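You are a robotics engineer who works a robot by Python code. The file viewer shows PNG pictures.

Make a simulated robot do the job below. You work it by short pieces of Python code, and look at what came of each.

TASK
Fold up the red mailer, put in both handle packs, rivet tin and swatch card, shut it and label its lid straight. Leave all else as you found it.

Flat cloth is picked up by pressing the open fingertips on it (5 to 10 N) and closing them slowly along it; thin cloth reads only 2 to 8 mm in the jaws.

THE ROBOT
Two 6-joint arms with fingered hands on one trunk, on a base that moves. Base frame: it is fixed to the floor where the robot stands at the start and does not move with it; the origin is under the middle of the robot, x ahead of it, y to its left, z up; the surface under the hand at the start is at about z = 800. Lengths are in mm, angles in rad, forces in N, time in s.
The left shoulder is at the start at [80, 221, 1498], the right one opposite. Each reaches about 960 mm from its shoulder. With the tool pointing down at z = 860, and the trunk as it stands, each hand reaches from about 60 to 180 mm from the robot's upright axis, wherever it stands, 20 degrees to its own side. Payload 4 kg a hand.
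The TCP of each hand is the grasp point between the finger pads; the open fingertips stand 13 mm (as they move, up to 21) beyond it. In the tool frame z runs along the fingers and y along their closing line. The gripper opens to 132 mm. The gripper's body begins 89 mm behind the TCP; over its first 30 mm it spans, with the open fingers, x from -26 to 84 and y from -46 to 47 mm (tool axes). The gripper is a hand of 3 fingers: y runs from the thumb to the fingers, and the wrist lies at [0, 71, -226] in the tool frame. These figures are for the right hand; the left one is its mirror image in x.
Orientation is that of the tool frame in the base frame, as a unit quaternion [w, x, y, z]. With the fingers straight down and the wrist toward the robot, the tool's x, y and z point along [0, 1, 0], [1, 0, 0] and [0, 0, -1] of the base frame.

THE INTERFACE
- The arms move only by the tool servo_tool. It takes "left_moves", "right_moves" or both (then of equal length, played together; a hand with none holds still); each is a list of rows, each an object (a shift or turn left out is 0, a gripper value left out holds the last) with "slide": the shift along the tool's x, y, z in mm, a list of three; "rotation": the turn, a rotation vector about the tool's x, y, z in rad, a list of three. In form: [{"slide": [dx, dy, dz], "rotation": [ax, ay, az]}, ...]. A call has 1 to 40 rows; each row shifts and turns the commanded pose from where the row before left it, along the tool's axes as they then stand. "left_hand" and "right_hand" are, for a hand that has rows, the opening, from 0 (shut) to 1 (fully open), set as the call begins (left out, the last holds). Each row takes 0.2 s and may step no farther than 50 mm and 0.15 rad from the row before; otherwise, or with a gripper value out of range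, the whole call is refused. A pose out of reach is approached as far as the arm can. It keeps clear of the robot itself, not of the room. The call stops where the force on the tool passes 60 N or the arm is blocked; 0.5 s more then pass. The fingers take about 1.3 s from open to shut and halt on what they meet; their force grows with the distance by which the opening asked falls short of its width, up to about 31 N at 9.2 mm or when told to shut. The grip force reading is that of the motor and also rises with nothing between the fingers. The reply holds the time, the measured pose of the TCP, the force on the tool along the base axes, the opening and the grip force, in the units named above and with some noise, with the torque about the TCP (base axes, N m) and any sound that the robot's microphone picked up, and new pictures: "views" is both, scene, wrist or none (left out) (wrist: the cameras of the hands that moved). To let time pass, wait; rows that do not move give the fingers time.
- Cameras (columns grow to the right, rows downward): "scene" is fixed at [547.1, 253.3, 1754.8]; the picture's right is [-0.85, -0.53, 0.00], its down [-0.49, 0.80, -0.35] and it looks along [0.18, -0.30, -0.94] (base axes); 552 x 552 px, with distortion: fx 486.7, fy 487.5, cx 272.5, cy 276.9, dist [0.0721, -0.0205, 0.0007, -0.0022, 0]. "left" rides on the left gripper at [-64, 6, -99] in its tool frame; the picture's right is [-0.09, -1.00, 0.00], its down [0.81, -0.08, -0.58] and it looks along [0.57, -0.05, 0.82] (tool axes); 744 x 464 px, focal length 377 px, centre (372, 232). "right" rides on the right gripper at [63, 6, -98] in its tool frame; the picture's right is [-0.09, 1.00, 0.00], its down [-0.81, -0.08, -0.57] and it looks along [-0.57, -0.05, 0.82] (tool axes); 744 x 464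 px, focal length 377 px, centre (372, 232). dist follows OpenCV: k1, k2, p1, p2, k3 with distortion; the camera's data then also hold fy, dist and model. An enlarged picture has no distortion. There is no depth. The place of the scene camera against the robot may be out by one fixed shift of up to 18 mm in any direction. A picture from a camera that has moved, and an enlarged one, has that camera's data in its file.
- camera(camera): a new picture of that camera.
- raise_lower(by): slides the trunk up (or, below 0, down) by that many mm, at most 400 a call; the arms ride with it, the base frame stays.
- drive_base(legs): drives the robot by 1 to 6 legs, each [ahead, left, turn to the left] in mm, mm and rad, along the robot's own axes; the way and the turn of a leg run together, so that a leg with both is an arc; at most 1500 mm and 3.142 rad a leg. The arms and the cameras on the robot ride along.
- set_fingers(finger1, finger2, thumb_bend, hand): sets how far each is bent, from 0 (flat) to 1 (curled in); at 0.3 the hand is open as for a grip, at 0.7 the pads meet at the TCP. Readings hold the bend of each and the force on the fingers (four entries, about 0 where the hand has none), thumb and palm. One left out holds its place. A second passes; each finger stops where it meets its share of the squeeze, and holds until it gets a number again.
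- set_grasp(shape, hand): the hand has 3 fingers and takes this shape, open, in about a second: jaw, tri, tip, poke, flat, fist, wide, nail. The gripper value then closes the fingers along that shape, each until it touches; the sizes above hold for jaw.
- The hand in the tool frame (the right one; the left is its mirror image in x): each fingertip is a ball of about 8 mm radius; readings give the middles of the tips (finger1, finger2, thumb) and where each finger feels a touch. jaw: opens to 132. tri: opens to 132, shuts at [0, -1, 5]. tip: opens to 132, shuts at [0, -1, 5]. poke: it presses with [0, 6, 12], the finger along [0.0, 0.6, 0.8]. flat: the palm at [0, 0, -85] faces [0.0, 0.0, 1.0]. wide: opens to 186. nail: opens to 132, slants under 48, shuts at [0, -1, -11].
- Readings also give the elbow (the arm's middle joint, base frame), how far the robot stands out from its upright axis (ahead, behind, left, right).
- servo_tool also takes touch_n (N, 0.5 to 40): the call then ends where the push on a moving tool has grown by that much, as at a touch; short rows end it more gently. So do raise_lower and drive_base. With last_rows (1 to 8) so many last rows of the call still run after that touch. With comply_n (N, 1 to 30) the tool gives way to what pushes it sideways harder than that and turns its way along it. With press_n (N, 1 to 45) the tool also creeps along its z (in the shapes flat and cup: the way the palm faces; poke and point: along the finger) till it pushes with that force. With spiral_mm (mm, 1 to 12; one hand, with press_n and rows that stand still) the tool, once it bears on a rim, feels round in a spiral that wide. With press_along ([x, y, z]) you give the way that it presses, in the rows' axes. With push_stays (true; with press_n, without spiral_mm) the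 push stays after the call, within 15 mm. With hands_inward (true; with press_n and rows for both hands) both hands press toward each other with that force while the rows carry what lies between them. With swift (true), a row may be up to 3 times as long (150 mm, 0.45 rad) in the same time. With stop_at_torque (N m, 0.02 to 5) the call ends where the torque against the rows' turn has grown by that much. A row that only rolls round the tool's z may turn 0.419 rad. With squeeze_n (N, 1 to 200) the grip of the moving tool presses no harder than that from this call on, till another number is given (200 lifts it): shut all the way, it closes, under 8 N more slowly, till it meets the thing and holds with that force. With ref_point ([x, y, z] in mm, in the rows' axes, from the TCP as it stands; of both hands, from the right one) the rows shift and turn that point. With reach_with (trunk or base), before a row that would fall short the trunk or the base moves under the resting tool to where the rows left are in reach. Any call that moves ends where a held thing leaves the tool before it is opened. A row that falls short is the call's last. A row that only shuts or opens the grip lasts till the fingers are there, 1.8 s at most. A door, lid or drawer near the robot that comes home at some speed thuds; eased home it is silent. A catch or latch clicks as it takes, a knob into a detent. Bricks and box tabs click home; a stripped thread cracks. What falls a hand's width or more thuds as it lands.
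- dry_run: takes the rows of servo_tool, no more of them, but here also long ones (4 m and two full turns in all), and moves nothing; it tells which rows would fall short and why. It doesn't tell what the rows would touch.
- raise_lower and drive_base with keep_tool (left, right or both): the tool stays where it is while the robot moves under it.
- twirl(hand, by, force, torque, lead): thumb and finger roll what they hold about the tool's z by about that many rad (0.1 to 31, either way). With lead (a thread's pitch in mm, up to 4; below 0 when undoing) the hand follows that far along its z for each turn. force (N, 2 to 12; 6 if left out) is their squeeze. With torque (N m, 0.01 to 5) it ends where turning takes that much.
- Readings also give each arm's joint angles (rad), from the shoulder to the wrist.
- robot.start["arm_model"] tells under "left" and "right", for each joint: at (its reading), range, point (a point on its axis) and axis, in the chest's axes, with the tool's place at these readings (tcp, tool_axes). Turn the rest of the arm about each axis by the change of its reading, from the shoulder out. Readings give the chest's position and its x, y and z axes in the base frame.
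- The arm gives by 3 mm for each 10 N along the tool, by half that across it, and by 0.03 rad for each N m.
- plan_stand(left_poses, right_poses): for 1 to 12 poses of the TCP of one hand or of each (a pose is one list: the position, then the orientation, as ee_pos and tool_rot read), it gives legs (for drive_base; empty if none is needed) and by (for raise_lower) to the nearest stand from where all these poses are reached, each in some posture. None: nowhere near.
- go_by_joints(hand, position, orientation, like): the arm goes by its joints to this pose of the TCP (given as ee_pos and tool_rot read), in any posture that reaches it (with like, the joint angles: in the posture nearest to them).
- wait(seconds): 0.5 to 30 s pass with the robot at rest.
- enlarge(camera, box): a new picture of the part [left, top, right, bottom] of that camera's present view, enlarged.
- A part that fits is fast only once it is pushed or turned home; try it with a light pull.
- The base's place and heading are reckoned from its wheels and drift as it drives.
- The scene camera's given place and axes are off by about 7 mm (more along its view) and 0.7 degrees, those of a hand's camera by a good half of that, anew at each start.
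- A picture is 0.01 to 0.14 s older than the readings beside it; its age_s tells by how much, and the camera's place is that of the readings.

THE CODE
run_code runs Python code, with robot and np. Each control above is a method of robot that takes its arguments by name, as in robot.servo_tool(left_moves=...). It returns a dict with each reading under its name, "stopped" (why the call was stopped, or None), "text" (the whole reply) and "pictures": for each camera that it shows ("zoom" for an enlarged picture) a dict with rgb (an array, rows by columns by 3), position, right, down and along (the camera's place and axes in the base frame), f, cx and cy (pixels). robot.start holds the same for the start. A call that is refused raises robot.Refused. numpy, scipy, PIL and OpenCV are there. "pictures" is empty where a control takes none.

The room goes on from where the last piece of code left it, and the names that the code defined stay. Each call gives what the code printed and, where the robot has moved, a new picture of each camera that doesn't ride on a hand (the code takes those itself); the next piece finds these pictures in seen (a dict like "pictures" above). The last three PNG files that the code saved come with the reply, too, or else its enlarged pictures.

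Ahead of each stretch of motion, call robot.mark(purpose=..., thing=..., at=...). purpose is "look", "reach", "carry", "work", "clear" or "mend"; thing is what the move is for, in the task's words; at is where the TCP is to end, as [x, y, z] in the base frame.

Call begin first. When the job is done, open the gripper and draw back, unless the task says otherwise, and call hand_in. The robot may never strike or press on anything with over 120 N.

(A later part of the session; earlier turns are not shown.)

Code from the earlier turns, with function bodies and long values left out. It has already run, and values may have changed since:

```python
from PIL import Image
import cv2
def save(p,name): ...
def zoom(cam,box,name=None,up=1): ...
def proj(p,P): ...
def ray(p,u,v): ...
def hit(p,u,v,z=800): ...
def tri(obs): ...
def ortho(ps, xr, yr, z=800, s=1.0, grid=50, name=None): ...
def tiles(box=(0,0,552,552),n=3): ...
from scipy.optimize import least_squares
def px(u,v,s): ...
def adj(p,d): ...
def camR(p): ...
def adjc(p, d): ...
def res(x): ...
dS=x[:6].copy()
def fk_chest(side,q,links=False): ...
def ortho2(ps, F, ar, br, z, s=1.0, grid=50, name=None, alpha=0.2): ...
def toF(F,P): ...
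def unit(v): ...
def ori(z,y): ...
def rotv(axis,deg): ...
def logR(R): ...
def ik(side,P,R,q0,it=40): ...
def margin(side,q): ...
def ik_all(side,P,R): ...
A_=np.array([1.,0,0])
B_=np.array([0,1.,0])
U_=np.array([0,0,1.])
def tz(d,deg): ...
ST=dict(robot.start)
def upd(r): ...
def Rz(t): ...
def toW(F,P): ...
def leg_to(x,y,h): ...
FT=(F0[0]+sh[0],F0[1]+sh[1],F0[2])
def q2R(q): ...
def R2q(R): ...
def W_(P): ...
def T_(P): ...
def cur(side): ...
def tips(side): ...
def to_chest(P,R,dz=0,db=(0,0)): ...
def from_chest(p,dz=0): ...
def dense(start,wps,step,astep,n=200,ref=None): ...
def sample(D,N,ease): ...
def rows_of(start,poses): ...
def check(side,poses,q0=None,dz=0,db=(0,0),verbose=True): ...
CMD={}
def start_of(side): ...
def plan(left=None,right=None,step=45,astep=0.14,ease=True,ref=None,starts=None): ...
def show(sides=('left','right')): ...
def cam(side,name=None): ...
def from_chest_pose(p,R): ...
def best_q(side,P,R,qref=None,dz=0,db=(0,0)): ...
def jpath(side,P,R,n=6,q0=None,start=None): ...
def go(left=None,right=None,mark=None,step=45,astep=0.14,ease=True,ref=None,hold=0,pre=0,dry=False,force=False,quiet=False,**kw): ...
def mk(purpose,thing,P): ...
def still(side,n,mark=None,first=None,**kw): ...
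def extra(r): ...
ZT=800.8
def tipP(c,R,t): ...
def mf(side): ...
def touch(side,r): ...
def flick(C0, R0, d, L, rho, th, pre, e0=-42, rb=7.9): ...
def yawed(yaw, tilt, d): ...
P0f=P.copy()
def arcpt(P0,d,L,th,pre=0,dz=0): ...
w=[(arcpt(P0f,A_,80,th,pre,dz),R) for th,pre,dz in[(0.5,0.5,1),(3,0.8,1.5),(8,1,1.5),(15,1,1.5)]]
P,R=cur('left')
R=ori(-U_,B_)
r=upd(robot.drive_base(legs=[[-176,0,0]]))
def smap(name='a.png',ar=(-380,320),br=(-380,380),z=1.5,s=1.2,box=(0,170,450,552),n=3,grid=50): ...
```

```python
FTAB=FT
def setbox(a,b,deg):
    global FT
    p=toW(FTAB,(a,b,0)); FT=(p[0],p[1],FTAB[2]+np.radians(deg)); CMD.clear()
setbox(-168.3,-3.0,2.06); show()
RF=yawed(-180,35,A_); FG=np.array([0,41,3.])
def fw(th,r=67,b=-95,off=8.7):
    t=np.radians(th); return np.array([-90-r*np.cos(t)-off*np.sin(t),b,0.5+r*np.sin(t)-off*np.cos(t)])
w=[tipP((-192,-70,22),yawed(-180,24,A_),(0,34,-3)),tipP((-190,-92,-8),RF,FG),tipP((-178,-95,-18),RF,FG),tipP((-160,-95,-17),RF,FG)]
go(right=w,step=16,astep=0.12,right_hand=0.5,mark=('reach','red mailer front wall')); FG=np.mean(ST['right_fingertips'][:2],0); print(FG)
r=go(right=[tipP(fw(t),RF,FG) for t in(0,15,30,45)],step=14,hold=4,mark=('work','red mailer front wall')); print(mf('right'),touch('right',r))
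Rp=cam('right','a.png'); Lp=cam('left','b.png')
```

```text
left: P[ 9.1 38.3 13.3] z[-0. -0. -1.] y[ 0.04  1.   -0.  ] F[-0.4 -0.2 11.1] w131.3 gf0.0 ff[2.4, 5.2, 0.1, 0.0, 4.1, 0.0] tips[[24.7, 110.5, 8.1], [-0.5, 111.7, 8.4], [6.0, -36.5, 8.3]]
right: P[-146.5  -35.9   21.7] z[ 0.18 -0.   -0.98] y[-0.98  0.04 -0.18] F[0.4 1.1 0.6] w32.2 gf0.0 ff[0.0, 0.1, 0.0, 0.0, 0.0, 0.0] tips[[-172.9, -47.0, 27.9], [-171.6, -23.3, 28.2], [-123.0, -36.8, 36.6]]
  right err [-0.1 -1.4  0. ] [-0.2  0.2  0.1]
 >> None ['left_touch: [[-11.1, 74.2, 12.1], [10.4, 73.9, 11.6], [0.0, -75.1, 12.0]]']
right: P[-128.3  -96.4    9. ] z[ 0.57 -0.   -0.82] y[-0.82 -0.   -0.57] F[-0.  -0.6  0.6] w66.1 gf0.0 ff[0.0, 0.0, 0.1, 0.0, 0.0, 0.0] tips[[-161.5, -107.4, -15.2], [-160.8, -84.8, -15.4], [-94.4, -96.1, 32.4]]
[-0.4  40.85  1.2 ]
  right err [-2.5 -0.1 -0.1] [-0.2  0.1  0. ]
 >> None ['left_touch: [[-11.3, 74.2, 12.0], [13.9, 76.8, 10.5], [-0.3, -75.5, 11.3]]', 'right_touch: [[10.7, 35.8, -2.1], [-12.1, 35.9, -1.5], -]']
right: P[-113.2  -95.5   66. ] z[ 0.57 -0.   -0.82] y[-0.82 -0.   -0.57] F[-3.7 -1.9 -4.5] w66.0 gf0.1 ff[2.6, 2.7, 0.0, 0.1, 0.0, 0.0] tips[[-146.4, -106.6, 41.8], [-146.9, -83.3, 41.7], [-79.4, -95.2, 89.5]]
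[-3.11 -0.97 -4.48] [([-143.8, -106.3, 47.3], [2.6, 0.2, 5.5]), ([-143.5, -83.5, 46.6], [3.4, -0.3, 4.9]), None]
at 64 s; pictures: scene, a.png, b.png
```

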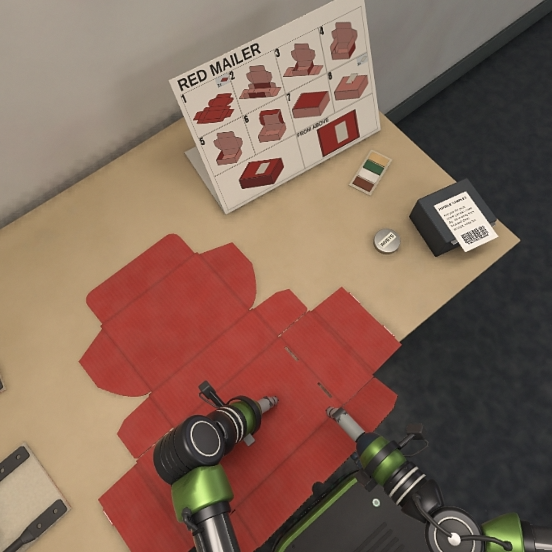

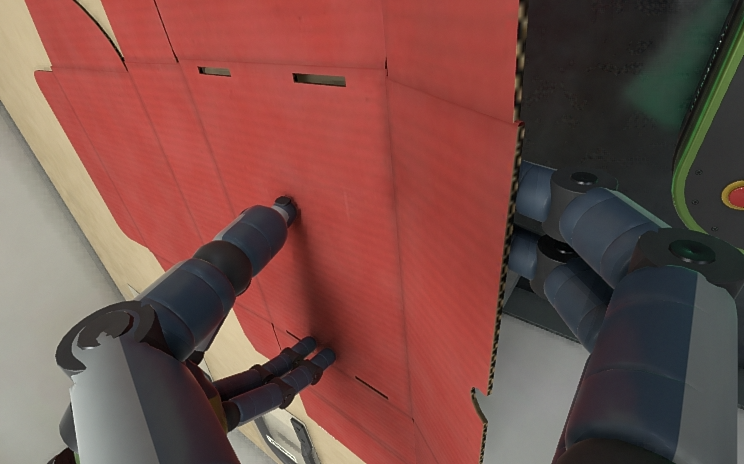

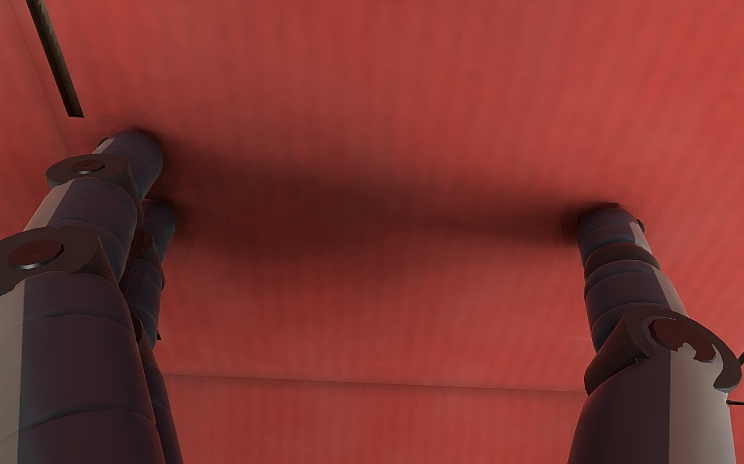

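```python
show(); print(mf('left'),touch('left',r))
r=still('left',4,press_n=24,push_stays=True,mark=('work','red mailer')); show(['right']); print(mf('right'),touch('right',r))
Rp=cam('right','a.png'); T5=smap('b.png',ar=(-220,440),br=(-340,340),s=1.3)
```

```text
left: P[ 9.6 37.7 18.4] z[ 0.  0. -1.] y[0.03 1.   0.  ] F[ 1.1 -1.3 11.8] w132.3 gf0.1 ff[0.7, 6.1, 0.0, 0.0, 4.7, 0.0] tips[[23.9, 111.7, 13.8], [0.2, 112.7, 13.2], [7.3, -38.3, 13.9]]
right: P[-113.2  -95.5   66. ] z[ 0.57 -0.   -0.82] y[-0.82 -0.   -0.57] F[-3.7 -1.9 -4.5] w66.0 gf0.1 ff[2.6, 2.7, 0.0, 0.1, 0.0, 0.0] tips[[-146.4, -106.6, 41.8], [-146.9, -83.3, 41.7], [-79.4, -95.2, 89.5]]
[ 1.45 -0.39 12.06] [([23.1, 111.5, 6.4], [-0.8, -0.2, -7.4]), ([-2.0, 114.8, 7.9], [-2.2, 2.2, -5.3]), ([7.6, -37.8, 7.1], [0.3, 0.5, -6.8])]
 >> None ['left_touch: [[-11.0, 76.8, 10.9], [11.7, 74.5, 10.9], [-0.4, -74.7, 10.5]]', 'right_touch: [[10.9, 35.3, 0.0], [-12.2, 34.4, 0.0], -]']
left: P[ 9.8 37.2 13.7] z[ 0.  0. -1.] y[0.03 1.   0.  ] F[-0.8 -0.8 20.5] w131.2 gf0.0 ff[8.1, 3.3, 0.0, 0.0, 8.7, 0.1] tips[[24.5, 112.3, 9.0], [0.6, 111.0, 8.4], [7.4, -37.8, 9.1]]
right: P[-112.2  -96.3   66.4] z[ 0.57 -0.   -0.82] y[-0.82 -0.   -0.57] F[-1.3 -0.2 -4.7] w65.9 gf0.0 ff[2.0, 2.1, 0.0, 0.0, 0.0, 0.1] tips[[-143.7, -108.9, 42.5], [-145.8, -83.9, 42.0], [-78.4, -96.0, 90.0]]
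[-1.52 -0.92 -5.07] [([-141.1, -107.2, 46.1], [2.7, 1.7, 3.7]), ([-140.3, -84.1, 46.6], [5.5, -0.2, 4.6]), None]
at 66 s; pictures: scene, a.png, b.png
```

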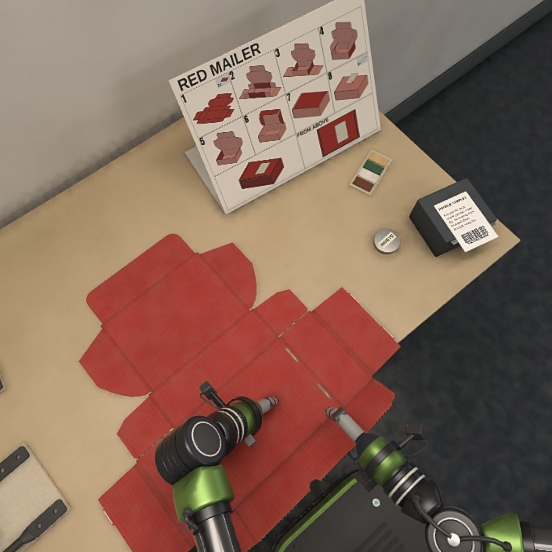

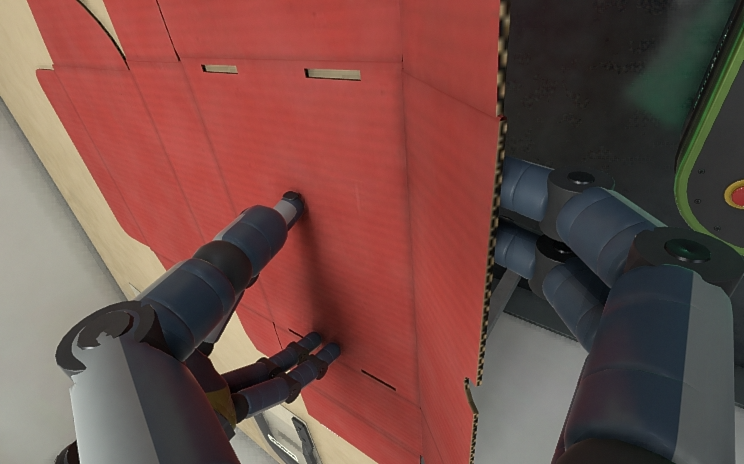

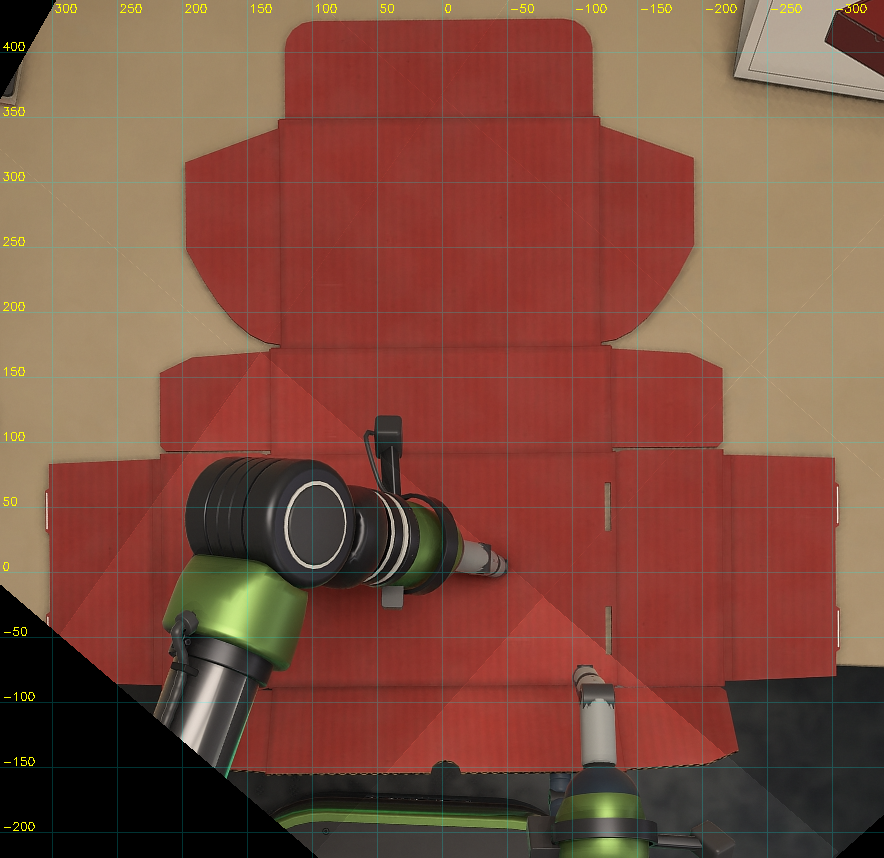

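```python
r=go(right=[tipP(fw(t)+[1,0,0],RF,FG) for t in(60,75,90,103,115)],step=16,hold=3,mark=('work','red mailer front wall')); print(mf('right'),touch('right',r)); show(['left'])
Rq=cam('right','a.png')
r=go(right=[tipP(fw(t)+[1,0,0],RF,FG) for t in(103,90,80)],step=16,hold=3,mark=('clear','red mailer front wall')); print(mf('right'),touch('right',r))
Rp=cam('right','b.png'); T5=smap('c.png',ar=(-220,200),br=(-340,340),s=1.3)
```

```text
right err [-2.3  1.4  1.3] [-0.1  0.2 -0.1]
 >> None ['left_touch: [[-10.7, 75.5, 11.6], [12.0, 76.5, 11.6], [-0.2, -75.9, 9.8]]', 'right_touch: [[7.8, 39.4, 10.1], [-15.1, 40.5, 9.4], -]']
right: P[-38.1 -94.   90.6] z[ 0.57 -0.   -0.82] y[-0.82  0.   -0.57] F[-4.2 -0.2  0.9] w65.9 gf0.0 ff[1.5, 2.3, 0.0, 0.1, 0.1, 0.0] tips[[-69.8, -106.6, 66.8], [-70.0, -82.4, 67.3], [-4.2, -93.8, 114.0]]
[-4.1   0.72  0.37] [([-64.7, -101.8, 59.8], [5.1, 4.8, -7.0]), ([-66.0, -78.9, 59.7], [4.0, 3.5, -7.6]), None]
left: P[10.  37.5 13.7] z[ 0.  0. -1.] y[0.03 1.   0.  ] F[-0.3 -1.  23.9] w131.7 gf0.1 ff[5.6, 8.3, 0.1, 0.0, 10.2, 0.0] tips[[24.6, 112.0, 8.8], [0.7, 111.3, 8.7], [7.5, -37.6, 8.9]]
  right err [-1.7  0.   1.1] [-0.1  0.2 -0.1]
 >> None ['left_touch: [[-10.9, 75.0, 10.7], [11.6, 77.9, 11.4], [-0.4, -74.6, 10.8]]', 'right_touch: [[11.0, 35.2, 2.5], [-11.9, 34.4, 3.1], -]']
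right: P[-78.2 -95.4  90.5] z[ 0.57 -0.   -0.82] y[-0.82  0.   -0.57] F[-2.   0.5 -0.5] w66.0 gf0.0 ff[0.8, 0.8, 0.1, 0.1, 0.0, 0.0] tips[[-111.8, -107.4, 65.9], [-111.6, -83.4, 66.2], [-44.3, -95.2, 113.9]]
[-1.16 -0.05 -0.04] [([-105.6, -106.4, 68.4], [6.2, 1.0, 2.5]), ([-104.6, -83.5, 68.3], [7.0, -0.1, 2.1]), None]
at 71 s; pictures: scene, a.png, b.png, c.png
```

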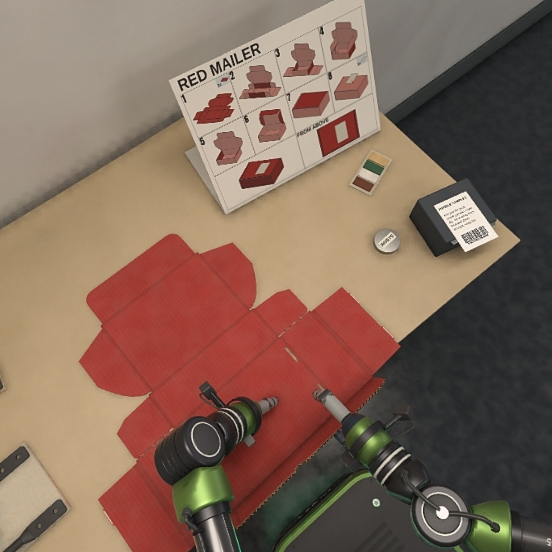

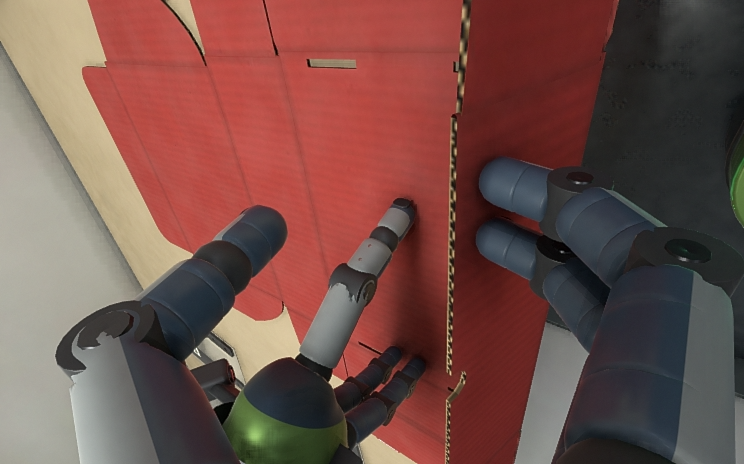

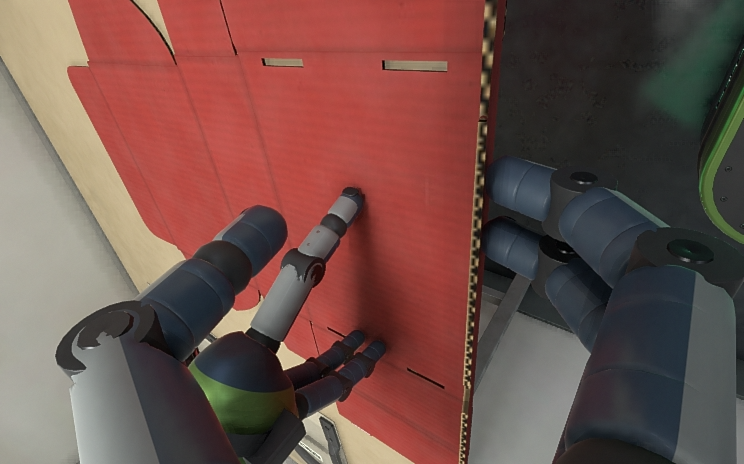

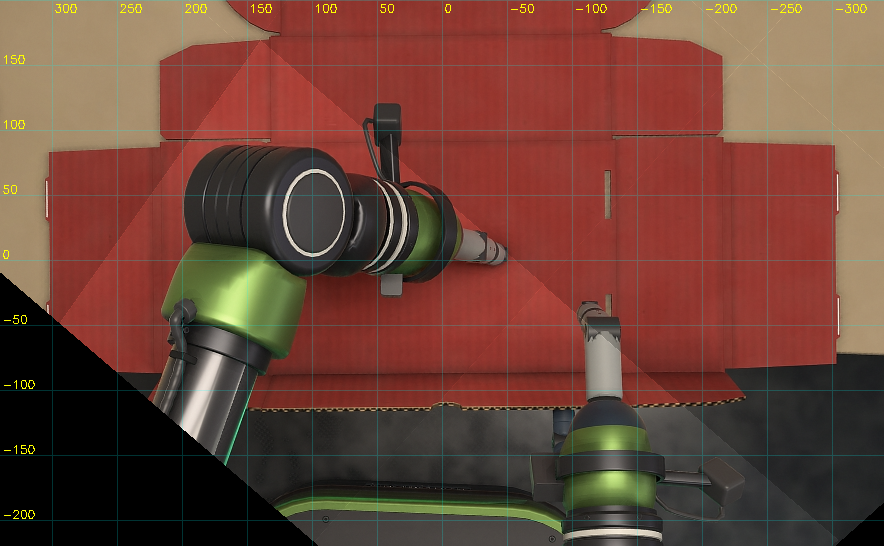

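```python
r=go(right=[tipP(fw(t)+[2,0,0],RF,FG) for t in(95,110,122,135)],step=18,hold=3,touch_n=12,mark=('work','red mailer front wall')); print(mf('right'),touch('right',r))
if not r['stopped'] and np.linalg.norm(mf('right'))<8:
    r=go(right=[tipP(fw(t)+[2,0,0],RF,FG) for t in(143,152)],step=9,hold=4,touch_n=8); print(mf('right'),touch('right',r))
Rq=cam('right','a.png'); show(['left'])
```

```text
right err [-1.6 -1.3 -0.6] [-0.   0.3 -0.1]
 >> None ['left_touch: [[-11.1, 74.9, 11.3], [11.6, 77.0, 11.1], [0.2, -75.4, 11.2]]', 'right_touch: [-, [-14.5, 41.0, 11.4], -]']
right: P[-15.7 -96.7  77.8] z[ 0.57 -0.   -0.82] y[-0.82  0.   -0.57] F[-3.1  0.2  1.6] w66.1 gf0.1 ff[0.0, 2.8, 0.1, 0.0, 0.0, 0.0] tips[[-48.5, -108.7, 54.8], [-49.1, -84.7, 53.6], [18.3, -96.6, 101.2]]
[-3.72 -0.38  1.48] [None, ([-42.8, -82.2, 45.1], [6.3, 2.5, -8.5]), None]
  right err [-9.5 -0.3 10.4] [-0.1  0.6  0.1]
 >> stopped in row 4 (right hand): the force on the tool changed by as much as was asked; the commanded pose now lies on the row's line, as far along as the tool got ['left_touch: [[-10.8, 74.6, 10.8], [11.2, 76.4, 10.9], [0.0, -74.6, 10.3]]', 'right_touch: [-, [-14.3, 41.4, 10.6], -]', "stopped in row 4 (right hand): the force on the tool changed by as much as was asked; the commanded pose now lies on the row's line, as far along as the tool got"]
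right: P[ -9.7 -95.7  74.4] z[ 0.57  0.   -0.82] y[-0.82 -0.   -0.57] F[-4.3 -1.1  3.5] w66.0 gf0.0 ff[0.0, 5.4, 0.0, 0.1, 0.0, 0.1] tips[[-43.3, -107.8, 50.0], [-43.3, -83.8, 50.4], [24.3, -95.4, 97.6]]
[-3.72 -0.38  1.48] [None, ([-37.9, -81.5, 42.2], [5.5, 2.3, -8.1]), None]
left: P[10.  37.3 13.8] z[ 0.  0. -1.] y[0.03 1.   0.  ] F[-0.7 -0.2 23.5] w131.5 gf0.0 ff[5.0, 8.9, 0.0, 0.2, 10.1, 0.1] tips[[24.5, 111.9, 8.8], [0.6, 111.0, 8.8], [8.0, -38.1, 9.3]]
at 76 s; pictures: scene, a.png
```

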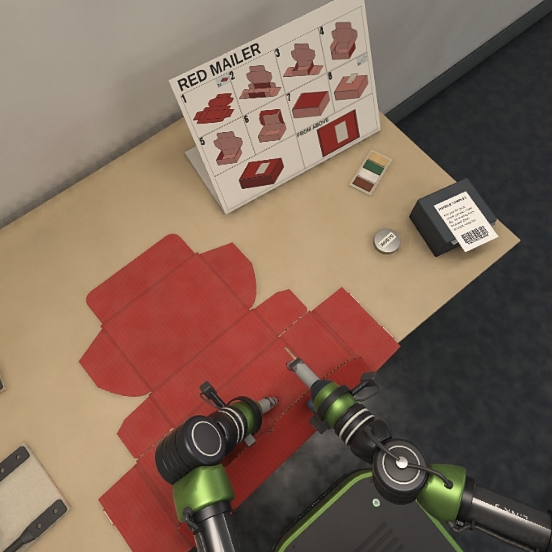

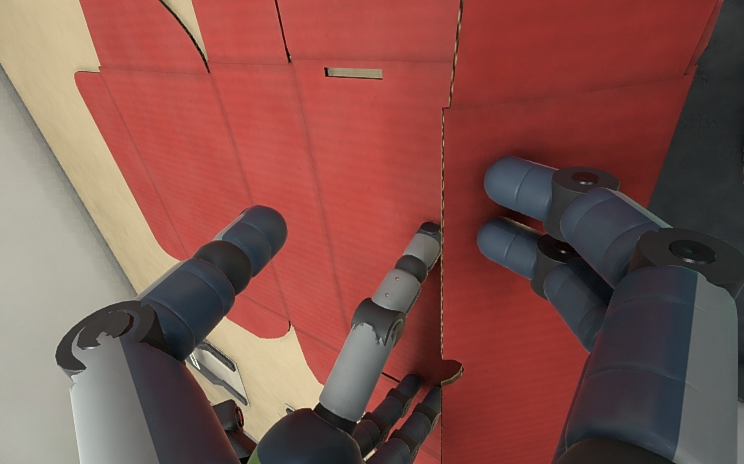

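```python
r=go(right=[tipP(fw(t,r=69)+[1,0,0],RF,FG) for t in(125,110,95,80,66)],step=22,hold=2,mark=('clear','red mailer front wall')); print(mf('right'),touch('right',r))
Rp=cam('right','a.png'); T5=smap('b.png',ar=(-220,200),br=(-340,340),s=1.3)
```

```text
right err [ 0.9  0.  -1. ] [-0.  -0.8  0.1]
 >> None ['left_touch: [[-11.0, 77.2, 10.5], [12.3, 75.9, 10.3], [-0.4, -74.9, 9.6]]']
right: P[-91.4 -95.4  83.4] z[ 0.59  0.   -0.81] y[-0.81 -0.   -0.59] F[-0.1  0.3 -0.3] w65.9 gf0.1 ff[0.0, 0.0, 0.0, 0.1, 0.1, 0.0] tips[[-124.4, -107.4, 58.2], [-124.4, -83.4, 58.6], [-57.9, -95.1, 107.4]]
[-0.5  -0.02 -0.58] []
at 77 s; pictures: scene, a.png, b.png
```

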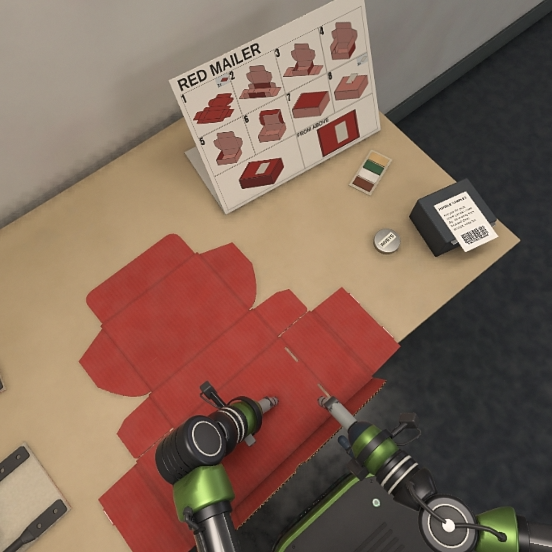

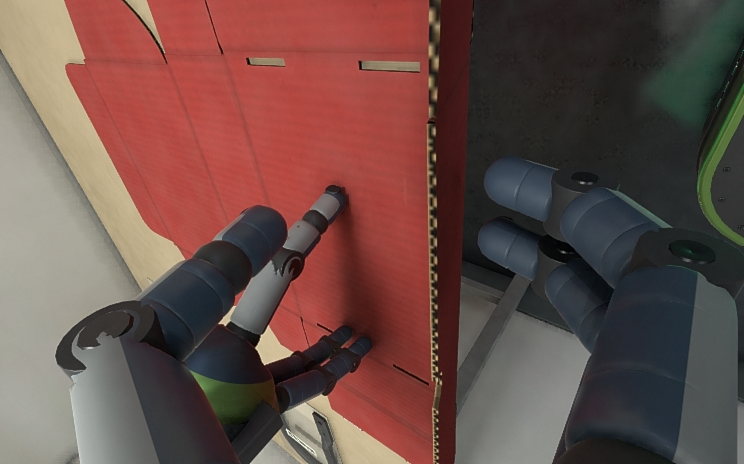

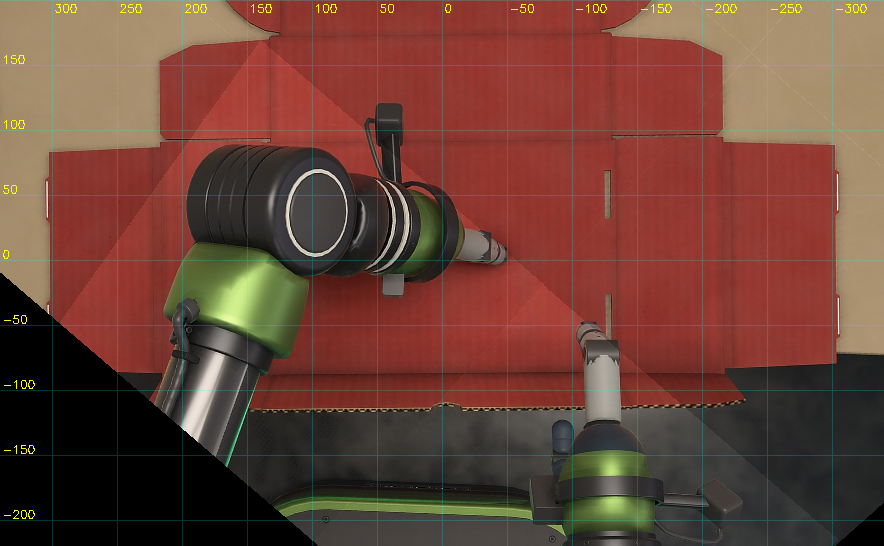

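```python
ZH=0.5
def rot_about(p,ax,deg):
    R=rotv(ax,deg); T=np.eye(4); T[:3,:3]=R; T[:3,3]=np.array(p,float)-R@np.array(p,float); return T
def poly(pts,s=1): return np.array([[a,s*b,ZH,1] for a,b in pts],float)
def panels(front=75,back=0,lid=0,tuck=0,eFL=0,eFR=0,eBL=0,eBR=0,fL=0,fR=0,sL=(0,0,0),sR=(0,0,0),G=None):
    G=np.eye(4) if G is None else G; o={}
    def add(n,T,P): o[n]=(G@T@P.T).T[:,:3]
    I=np.eye(4); add('base',I,poly([(-90,-135),(90,-135),(90,135),(-90,135)]))
    Tf=rot_about((-90,0,ZH),B_,front); add('front',Tf,poly([(-171,-131.5),(-90,-131.5),(-90,131.5),(-171,131.5)]))
    Tb=rot_about((90,0,ZH),-B_,back); add('back',Tb,poly([(90,-131.5),(171,-131.5),(171,131.5),(90,131.5)]))
    Tl=Tb@rot_about((171,0,ZH),-B_,lid); add('lid',Tl,poly([(171,-123),(349,-123),(349,123),(171,123)]))
    add('tuck',Tl@rot_about((349,0,ZH),-B_,tuck),poly([(349,-118.5),(410,-118.5),(424,-100),(424,100),(410,118.5),(349,118.5)]))
    for s,n,eF,eB,f,sd in((1,'L',eFL,eBL,fL,sL),(-1,'R',eFR,eBR,fR,sR)):
        ear=[(93,131),(93,212),(97,216),(153,216),(165,191),(169,131)]
        add('earF'+n,Tf@rot_about((0,s*131,ZH),s*A_,eF),poly([(-a,b) for a,b in ear],s))
        add('earB'+n,Tb@rot_about((0,s*131,ZH),s*A_,eB),poly(ear,s))
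        add('flap'+n,Tl@rot_about((0,s*123,ZH),s*A_,f),poly([(174,123),(177,140),(187,156),(203,171),(225,185),(249,195),(316,195),(340,123)],s))
        T1=rot_about((0,s*135,ZH),s*A_,sd[0]); add('outer'+n,T1,poly([(-91,135),(91,135),(91,217),(-91,217)],s))
        T2=T1@rot_about((0,s*217,ZH),s*A_,sd[1]); add('spine'+n,T2,poly([(-87,217),(87,217),(87,224),(-87,224)],s))
        T3=T2@rot_about((0,s*224,ZH),s*A_,sd[2]); add('inner'+n,T3,poly([(-87,224),(87,224),(84,303),(-84,303)],s))
    return o
def pdist(Q,V):
    n=unit(np.cross(V[1]-V[0],V[2]-V[0])); h=(Q-V[0])@n; ins=np.ones(len(Q),bool); de=np.full(len(Q),1e9); c=V.mean(0)
    for i in range(len(V)):
        p,q=V[i],V[(i+1)%len(V)]; e=q-p; m=np.cross(n,e); m*=np.sign((c-p)@m); ins&=((Q-p)@m>=0)
        t=np.clip((Q-p)@e/(e@e),0,1); de=np.minimum(de,np.linalg.norm(Q-p-t[:,None]*e,axis=1))
    return np.where(ins,np.abs(h),de)-1.3
OP=[0,0.25,0.5,0.7,1.0]
FING=np.array([[(36,-46),(24,-14),(8,5)],[(46,-47),(38,-15),(24,5)],[(53,-49),(50,-17),(41,4)],[(56,-51),(60,-17),(54,5)],[(52,-50),(64,-18),(74,5)]],float)
def hand(side,P,R,op,q=None):
    f=np.array([[np.interp(op,OP,FING[:,j,k]) for k in range(2)] for j in range(3)]); m=1 if side=='right' else -1; S=[]
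    for nm,x,sg in(('f1',12,1),('f2',-12,1),('th',0,-1)):
        ch=[(33,-95,12)]+[(*f[0],12),(*f[1],9.5),(*f[2],7.8)]
        for j in range(3):
            for t in np.linspace(0,1,5)[:-1]:
                v=np.array(ch[j])*(1-t)+np.array(ch[j+1])*t; S.append((nm+('P','M','D')[j],m*x,sg*v[0],v[1],v[2]))
        S.append((nm+'T',m*x,sg*f[2][0],f[2][1],7.8))
    for y,z in((-18,-113),(18,-113),(0,-113),(0,-130),(20,-135)): S.append(('body',0,y,z,29))
    S+=[('neck',0,18,-160,38),('neck',0,40,-188,38),('cam',m*70,6,-106,20),('cam',m*45,6,-112,10),('cam',-m*36,0,-112,10),('wrist',0,71,-226,56)]
    return [s[0] for s in S],np.array([np.array(P)+R@np.array(s[1:4],float) for s in S]),np.array([s[4] for s in S],float)
def arm_sph(side,q,dz=0,db=(0,0)):
    _,_,pts,_=fk_chest(side,q,True); e=from_chest(pts[3],dz)+[db[0],db[1],0]; w=from_chest(pts[5],dz)+[db[0],db[1],0]
    return ['arm']*6,np.array([e+(w-e)*t for t in np.linspace(0,0.85,6)]),np.array([70,65,50,45,45,55.])
def tabledist(Q):
    X=np.array([toF(FTAB,W_(q)) for q in Q]); da=np.maximum(-228-X[:,0],0); dz=np.maximum(np.maximum(X[:,2]+1,-30-X[:,2]),0)
    return np.hypot(da,dz)
def clear(H,PN,lim=6,other=None):
    n,Q,r=H; out={}
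    for k,V in list(PN.items())+[('table',None)]:
        d=(pdist(Q,V) if V is not None else tabledist(Q))-r
        for i in np.where(d<lim)[0]:
            key=n[i]+'-'+k; out[key]=min(out.get(key,99),round(float(d[i]),1))
    if other is not None:
        D=np.linalg.norm(Q[:,None]-other[1][None],axis=2)-r[:,None]-other[2][None]; i,j=np.unravel_index(D.argmin(),D.shape)
        if D[i,j]<30: out[n[i]+'~'+other[0][j]]=round(float(D[i,j]),1)
    return out
def cat(*H): return sum([h[0] for h in H],[]),np.vstack([h[1] for h in H]),np.concatenate([h[2] for h in H])
def draw(ps,PN,name,H=(),col=(0,255,0)):
    im=ps['rgb'].copy()
    for V in PN.values():
        uv=proj(ps,np.array([W_(v) for v in V]))
        if (uv[:,0]>-5000).all(): cv2.polylines(im,[np.int32(uv*8)],True,col,1,cv2.LINE_AA,3)
    Image.fromarray(im).save(name)
setbox(-166.5,-2.3,2.45); show()
Rp=cam('right'); Sz=adj(zoom('scene',[70,225,410,552]),dS)
draw(Rp,panels(front=75),'a.png'); draw(Sz,panels(front=75),'b.png'); Image.open('b.png').resize((1000,1000),Image.LANCZOS).save('b.png')
```

```text
left: P[ 8.5 36.4 13.9] z[ 0.  0. -1.] y[0.04 1.   0.  ] F[-1.4 -0.9 24.2] w131.8 gf0.1 ff[9.6, 4.6, 0.0, 0.0, 10.1, 0.1] tips[[24.2, 109.8, 8.1], [-0.4, 110.2, 8.9], [6.0, -38.9, 9.4]]
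right: P[-93.9 -95.4  83.4] z[ 0.59 -0.   -0.81] y[-0.81  0.   -0.59] F[-0.1  0.3 -0.3] w65.9 gf0.1 ff[0.0, 0.0, 0.0, 0.1, 0.1, 0.0] tips[[-126.9, -107.2, 58.2], [-126.8, -83.2, 58.6], [-60.4, -95.3, 107.4]]
at 77 s; pictures: a.png, b.png
```

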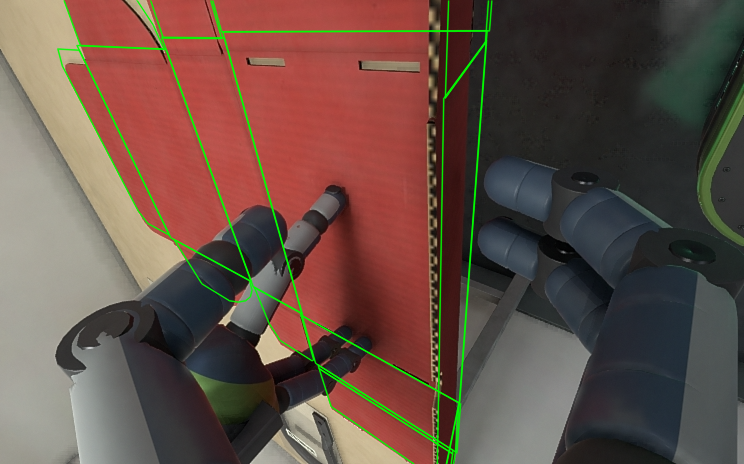

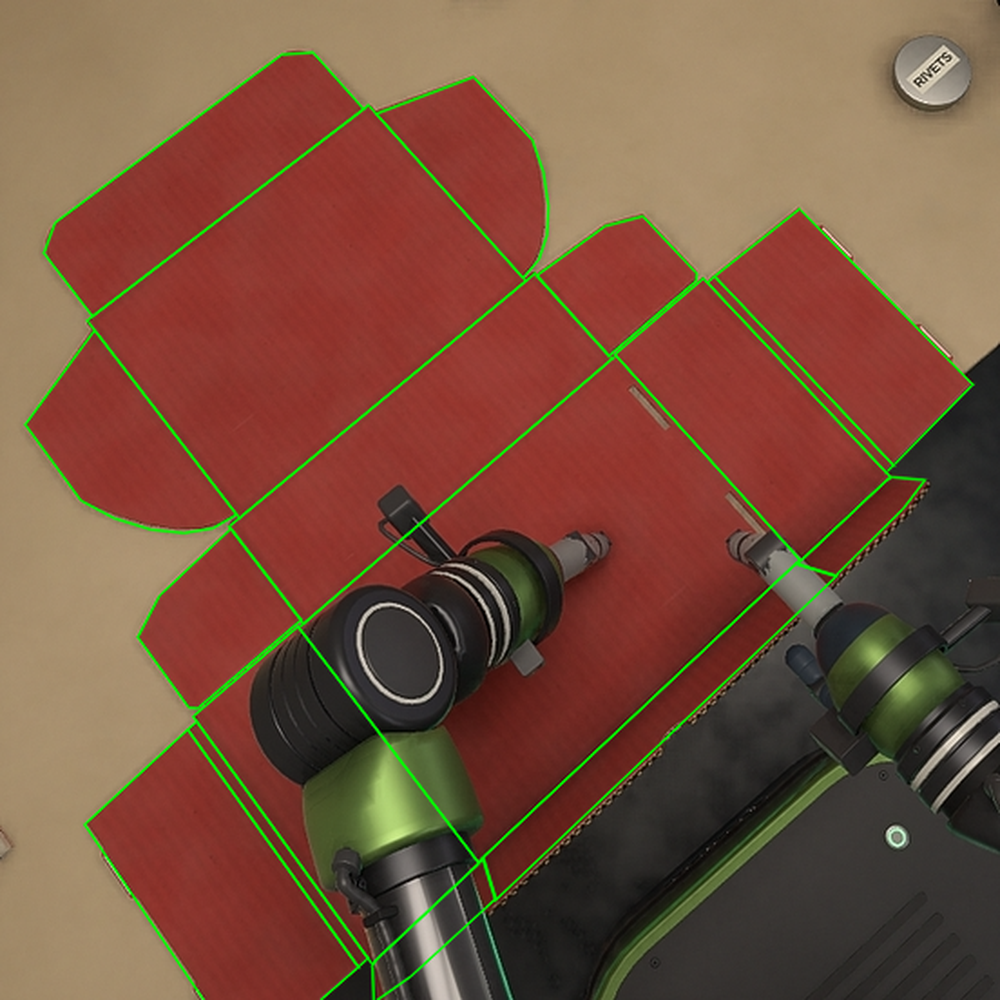

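```python
Z1=zoom('right',[40,0,300,162],'a.png',1.5); Z2=zoom('right',[300,20,480,132],'b.png',1.5); Z3=zoom('right',[290,290,470,402],'c.png',1.5)
Lraw=robot.camera(camera='left')['pictures']['left']
```

```text
at 77 s; pictures: a.png, b.png, c.png
```

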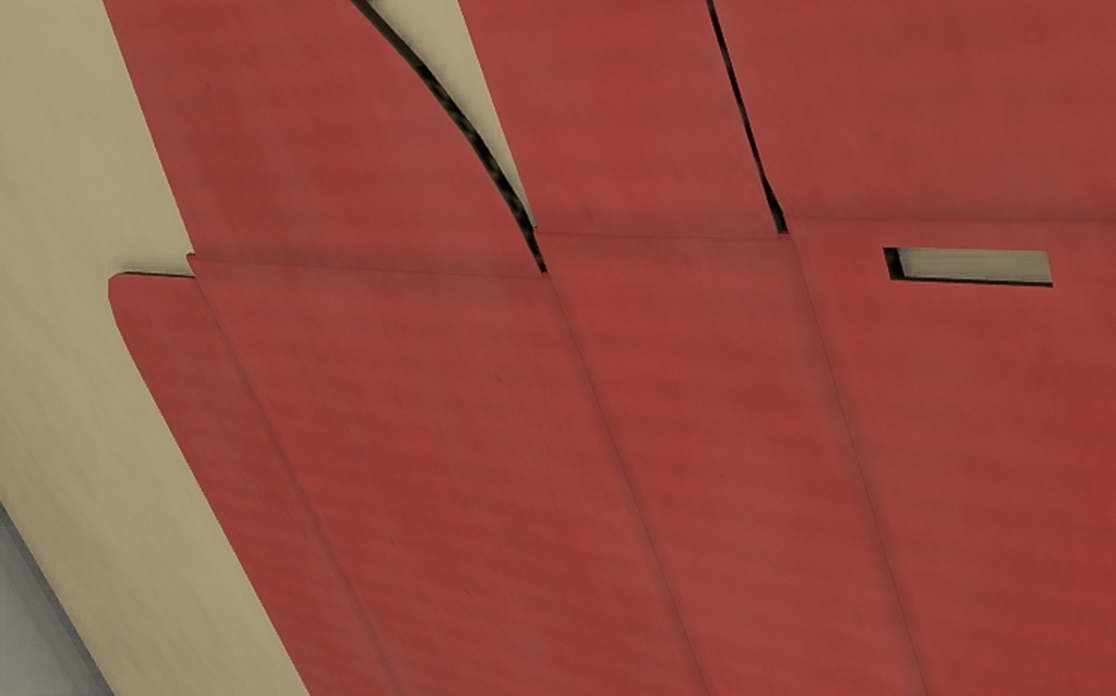

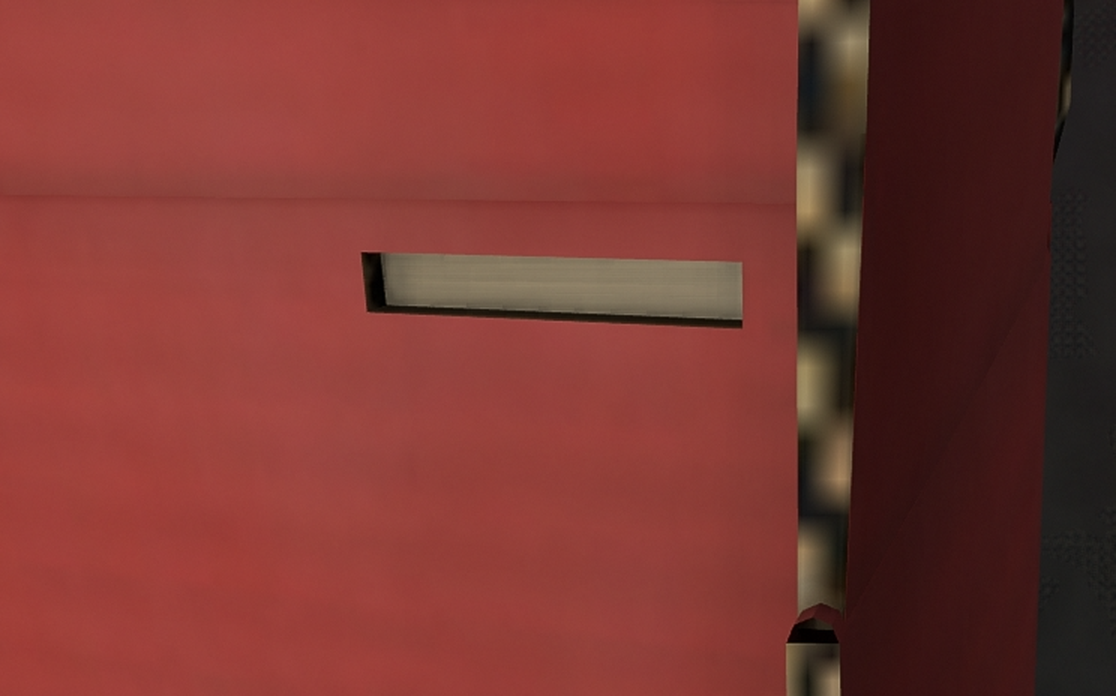

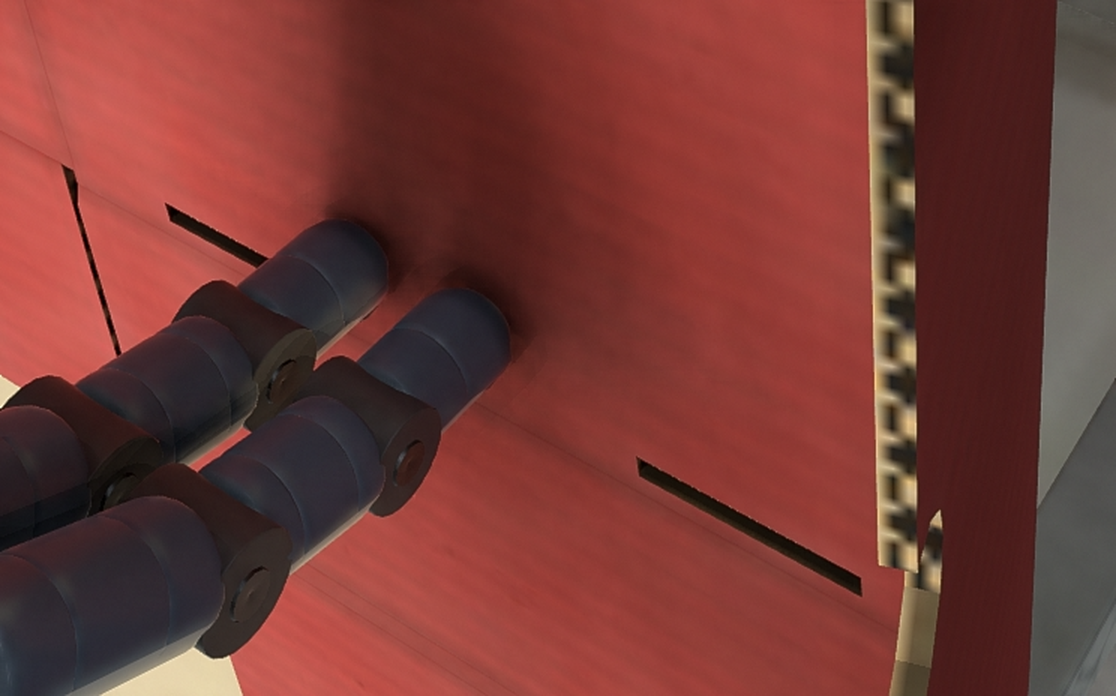

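```python
save(Lraw,'a.png'); Z4=zoom('scene',[235,365,355,445],'b.png',1.7)
print(ST['left_fingertips'],ST['right_fingertips'])
```

```text
[[-12.8, 73.9, 6.2], [11.8, 73.4, 5.3], [-0.4, -75.4, 4.2]] [[12.0, 41.5, 1.1], [-12.0, 41.3, 0.8], [-0.2, -41.2, 0.1]]
at 77 s; pictures: a.png, b.png
```

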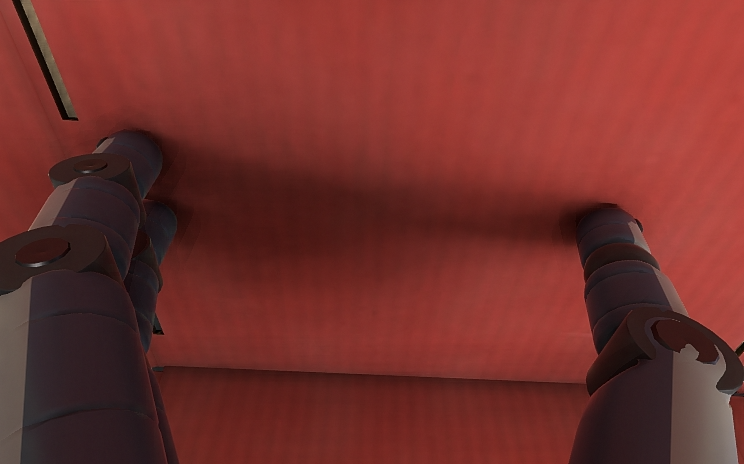

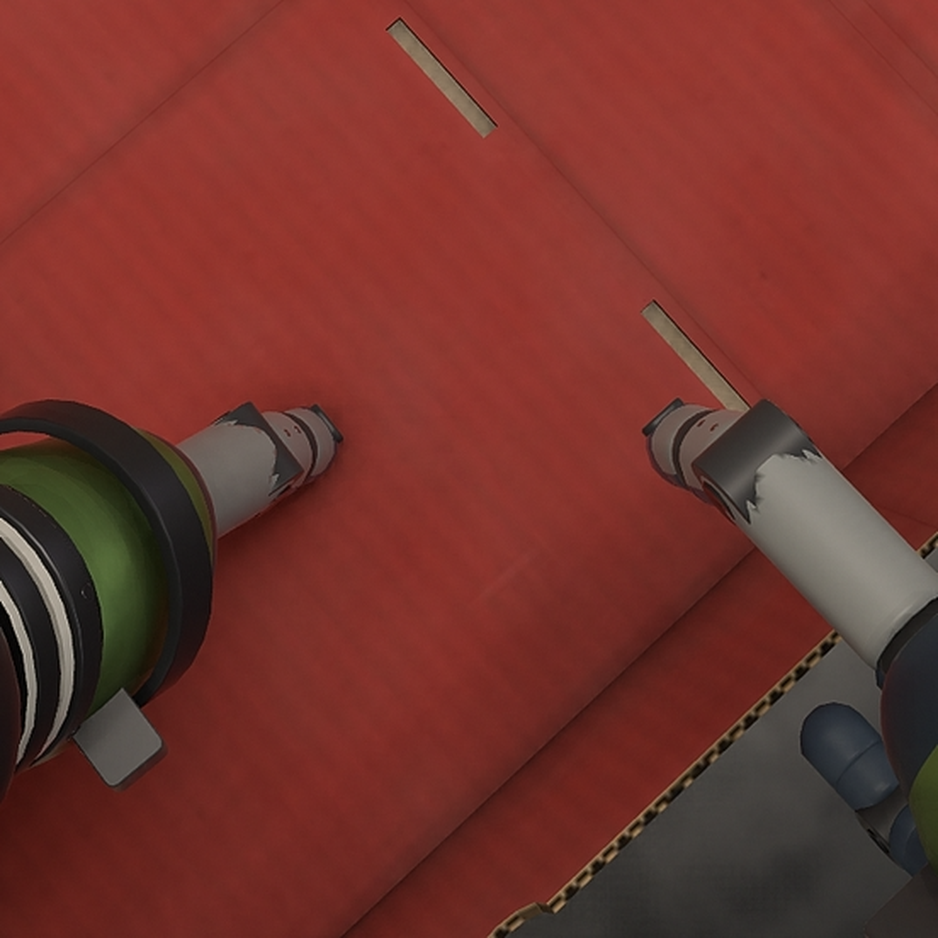

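```python
zc=1.7; so,si=130.5,125.3
obsR=[(Z1,883,247,(66,-so)),(Z1,1048,251,(29,-so)),(Z1,1053,287,(29,-si)),(Z1,890,279,(66,-si)),(Z1,188,254,(349,-123.3)),(Z1,535,227,(171.3,-131.5)),
(Z2,361,252,(-29,-so)),(Z2,742,262,(-66,-so)),(Z2,742,328,(-66,-si)),(Z2,367,311,(-29,-si)),
(Z3,165,203,(66,si)),(Z3,170,221,(66,so)),(Z3,637,457,(-29,si)),(Z3,640,474,(-29,so)),(Z3,861,578,(-66,si)),(Z3,862,596,(-66,so))]
obsL=[(78,120,(29,si)),(62,120,(29,so)),(164,334,(-66,si))]
tipR=[((301,252),(0.1,-25.5,-11.9)),((462,206),(11.9,24.2,-11.2)),((459,267),(-12,23.8,-10.7)),((510,184),(12,41.2,1.1)),((501,243),(-12,41.2,1.0)),((260,232),(0,-41.2,0.5)),((173,232),(-0.3,-74.9,4.8)),((608,168),(12.3,73.8,4.8)),((590,228),(-12.2,73.9,4.7))]
tipL=[((606,234),(-0.3,-75,4.5)),((132,157),(-11.8,74.2,4.8)),((152,222),(11.9,73.9,5.3)),((203,163),(-11.9,53.9,4.9)),((211,229),(12,54.2,4.6)),((545,228),(-0.3,-54.8,3.9))]
Rraw=robot.camera(camera='right')['pictures']['right']
def toolW(side): return np.array(ST[side+'_ee_pos']),q2R(ST[side+'_tool_rot'])
tW={s:[toolW(s)[0]+toolW(s)[1]@np.array(t) for t in ST[s+'_fingertips']] for s in('left','right')}
def res(x,v=False):
    dl,dr,f=x[:6],x[6:12],x[12:15]; r=[]
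    Wb=lambda p: W_(Rz(f[2])@np.array([p[0],p[1],zc])+[f[0],f[1],0])
    for p,u,vv,Q in obsR: r+=list((proj(adjc(p,dr),Wb(Q))-px(u,vv,1.5))/(p['f']/377)/1.0)
    for u,vv,Q in obsL: r+=list((proj(adjc(Lraw,dl),Wb(Q))-(u,vv))/2.0)
    for (u,vv),i in(((340,268),0),((461,338),1)): r+=list((proj(adjc(Z3,dr),tW['left'][i])-px(u,vv,1.5))/(Z3['f']/377)/2.5)
    for T,raw,d,s in((tipR,Rraw,dr,'right'),(tipL,Lraw,dl,'left')):
        P,R=toolW(s)
        for uv,t in T: r+=list((proj(adjc(raw,d),P+R@np.array(t))-uv)/4)
    for (u,vv),Q in(((311,436),tW['left'][2]),((676,433),tW['right'][2]),((829,731),tW['right'][1])):
        Qb=W_(Rz(-f[2])@(T_(Q)-[f[0],f[1],0])); r+=list((proj(adj(Z4,dS),Qb)-px(u,vv,1.7))/(Z4['f']/1000)/2.5)
    r+=list(dl[:3]/2.5)+list(dl[3:]/.005)+list(dr[:3]/2.5)+list(dr[3:]/.005)
    return np.array(r)
s=least_squares(res,np.zeros(15),x_scale='jac'); print(s.cost,s.x[:6],s.x[6:12],s.x[12:],np.degrees(s.x[14])); print(s.fun.round(1))
for u,v,Q in[(400,17,(66,-so)),(497,126,(29,-so)),(485,137,(29,-si)),(654,300,(-29,-so))]: print(T_(hit(adj(Z4,dS),*px(u,v,1.7),ZT+zc)).round(1),Q)
```

```text
24.941260779782 [-1.056 -0.498  0.093  0.002 -0.001 -0.002] [ -1.599  -1.779 -11.974   0.002  -0.006  -0.004] [3.02  2.395 0.009] 0.4919556156191052
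[-0.3 -0.9 -0.7 -0.7  0.1  0.1  0.4  0.1 -0.8 -0.2 -0.8 -0.  -0.  -0.5 -0.1 -0.2  0.3  0.8  0.2  0.5  0.7 -0.4  0.8  0.1  0.4  0.1  0.3  0.9  0.2  0.3  0.2
  0.9  0.1  0.2 -0.7 -0.2 -0.2 -0.5 -0.8 -0.4 -0.5 -0.1  0.2 -0.4 -0.3 -0.1 -0.7 -0.1 -0.6 -0.6 -0.3 -0.3  0.8 -0.1  0.6  0.  -0.1 -0.2 -0.   0.5 -0.4 -0.8
  0.2  0.4  0.5  0.6  0.1  0.3  0.6  0.3  0.2 -0.2 -0.9  0.5  1.7  1.6  0.5  0.9 -0.4 -0.2  0.   0.3 -0.3 -0.5 -0.6 -0.7 -4.8  0.3 -1.3 -0.9]
[  66.6 -130.6    1.7] (66, -130.5)
[  29.4 -130.4    1.7] (29, -130.5)
[  29.4 -126.2    1.7] (29, -125.3)
[ -28.6 -130.5    1.7] (-29, -130.5)
at 77 s; pictures: none, as the robot has not moved
```

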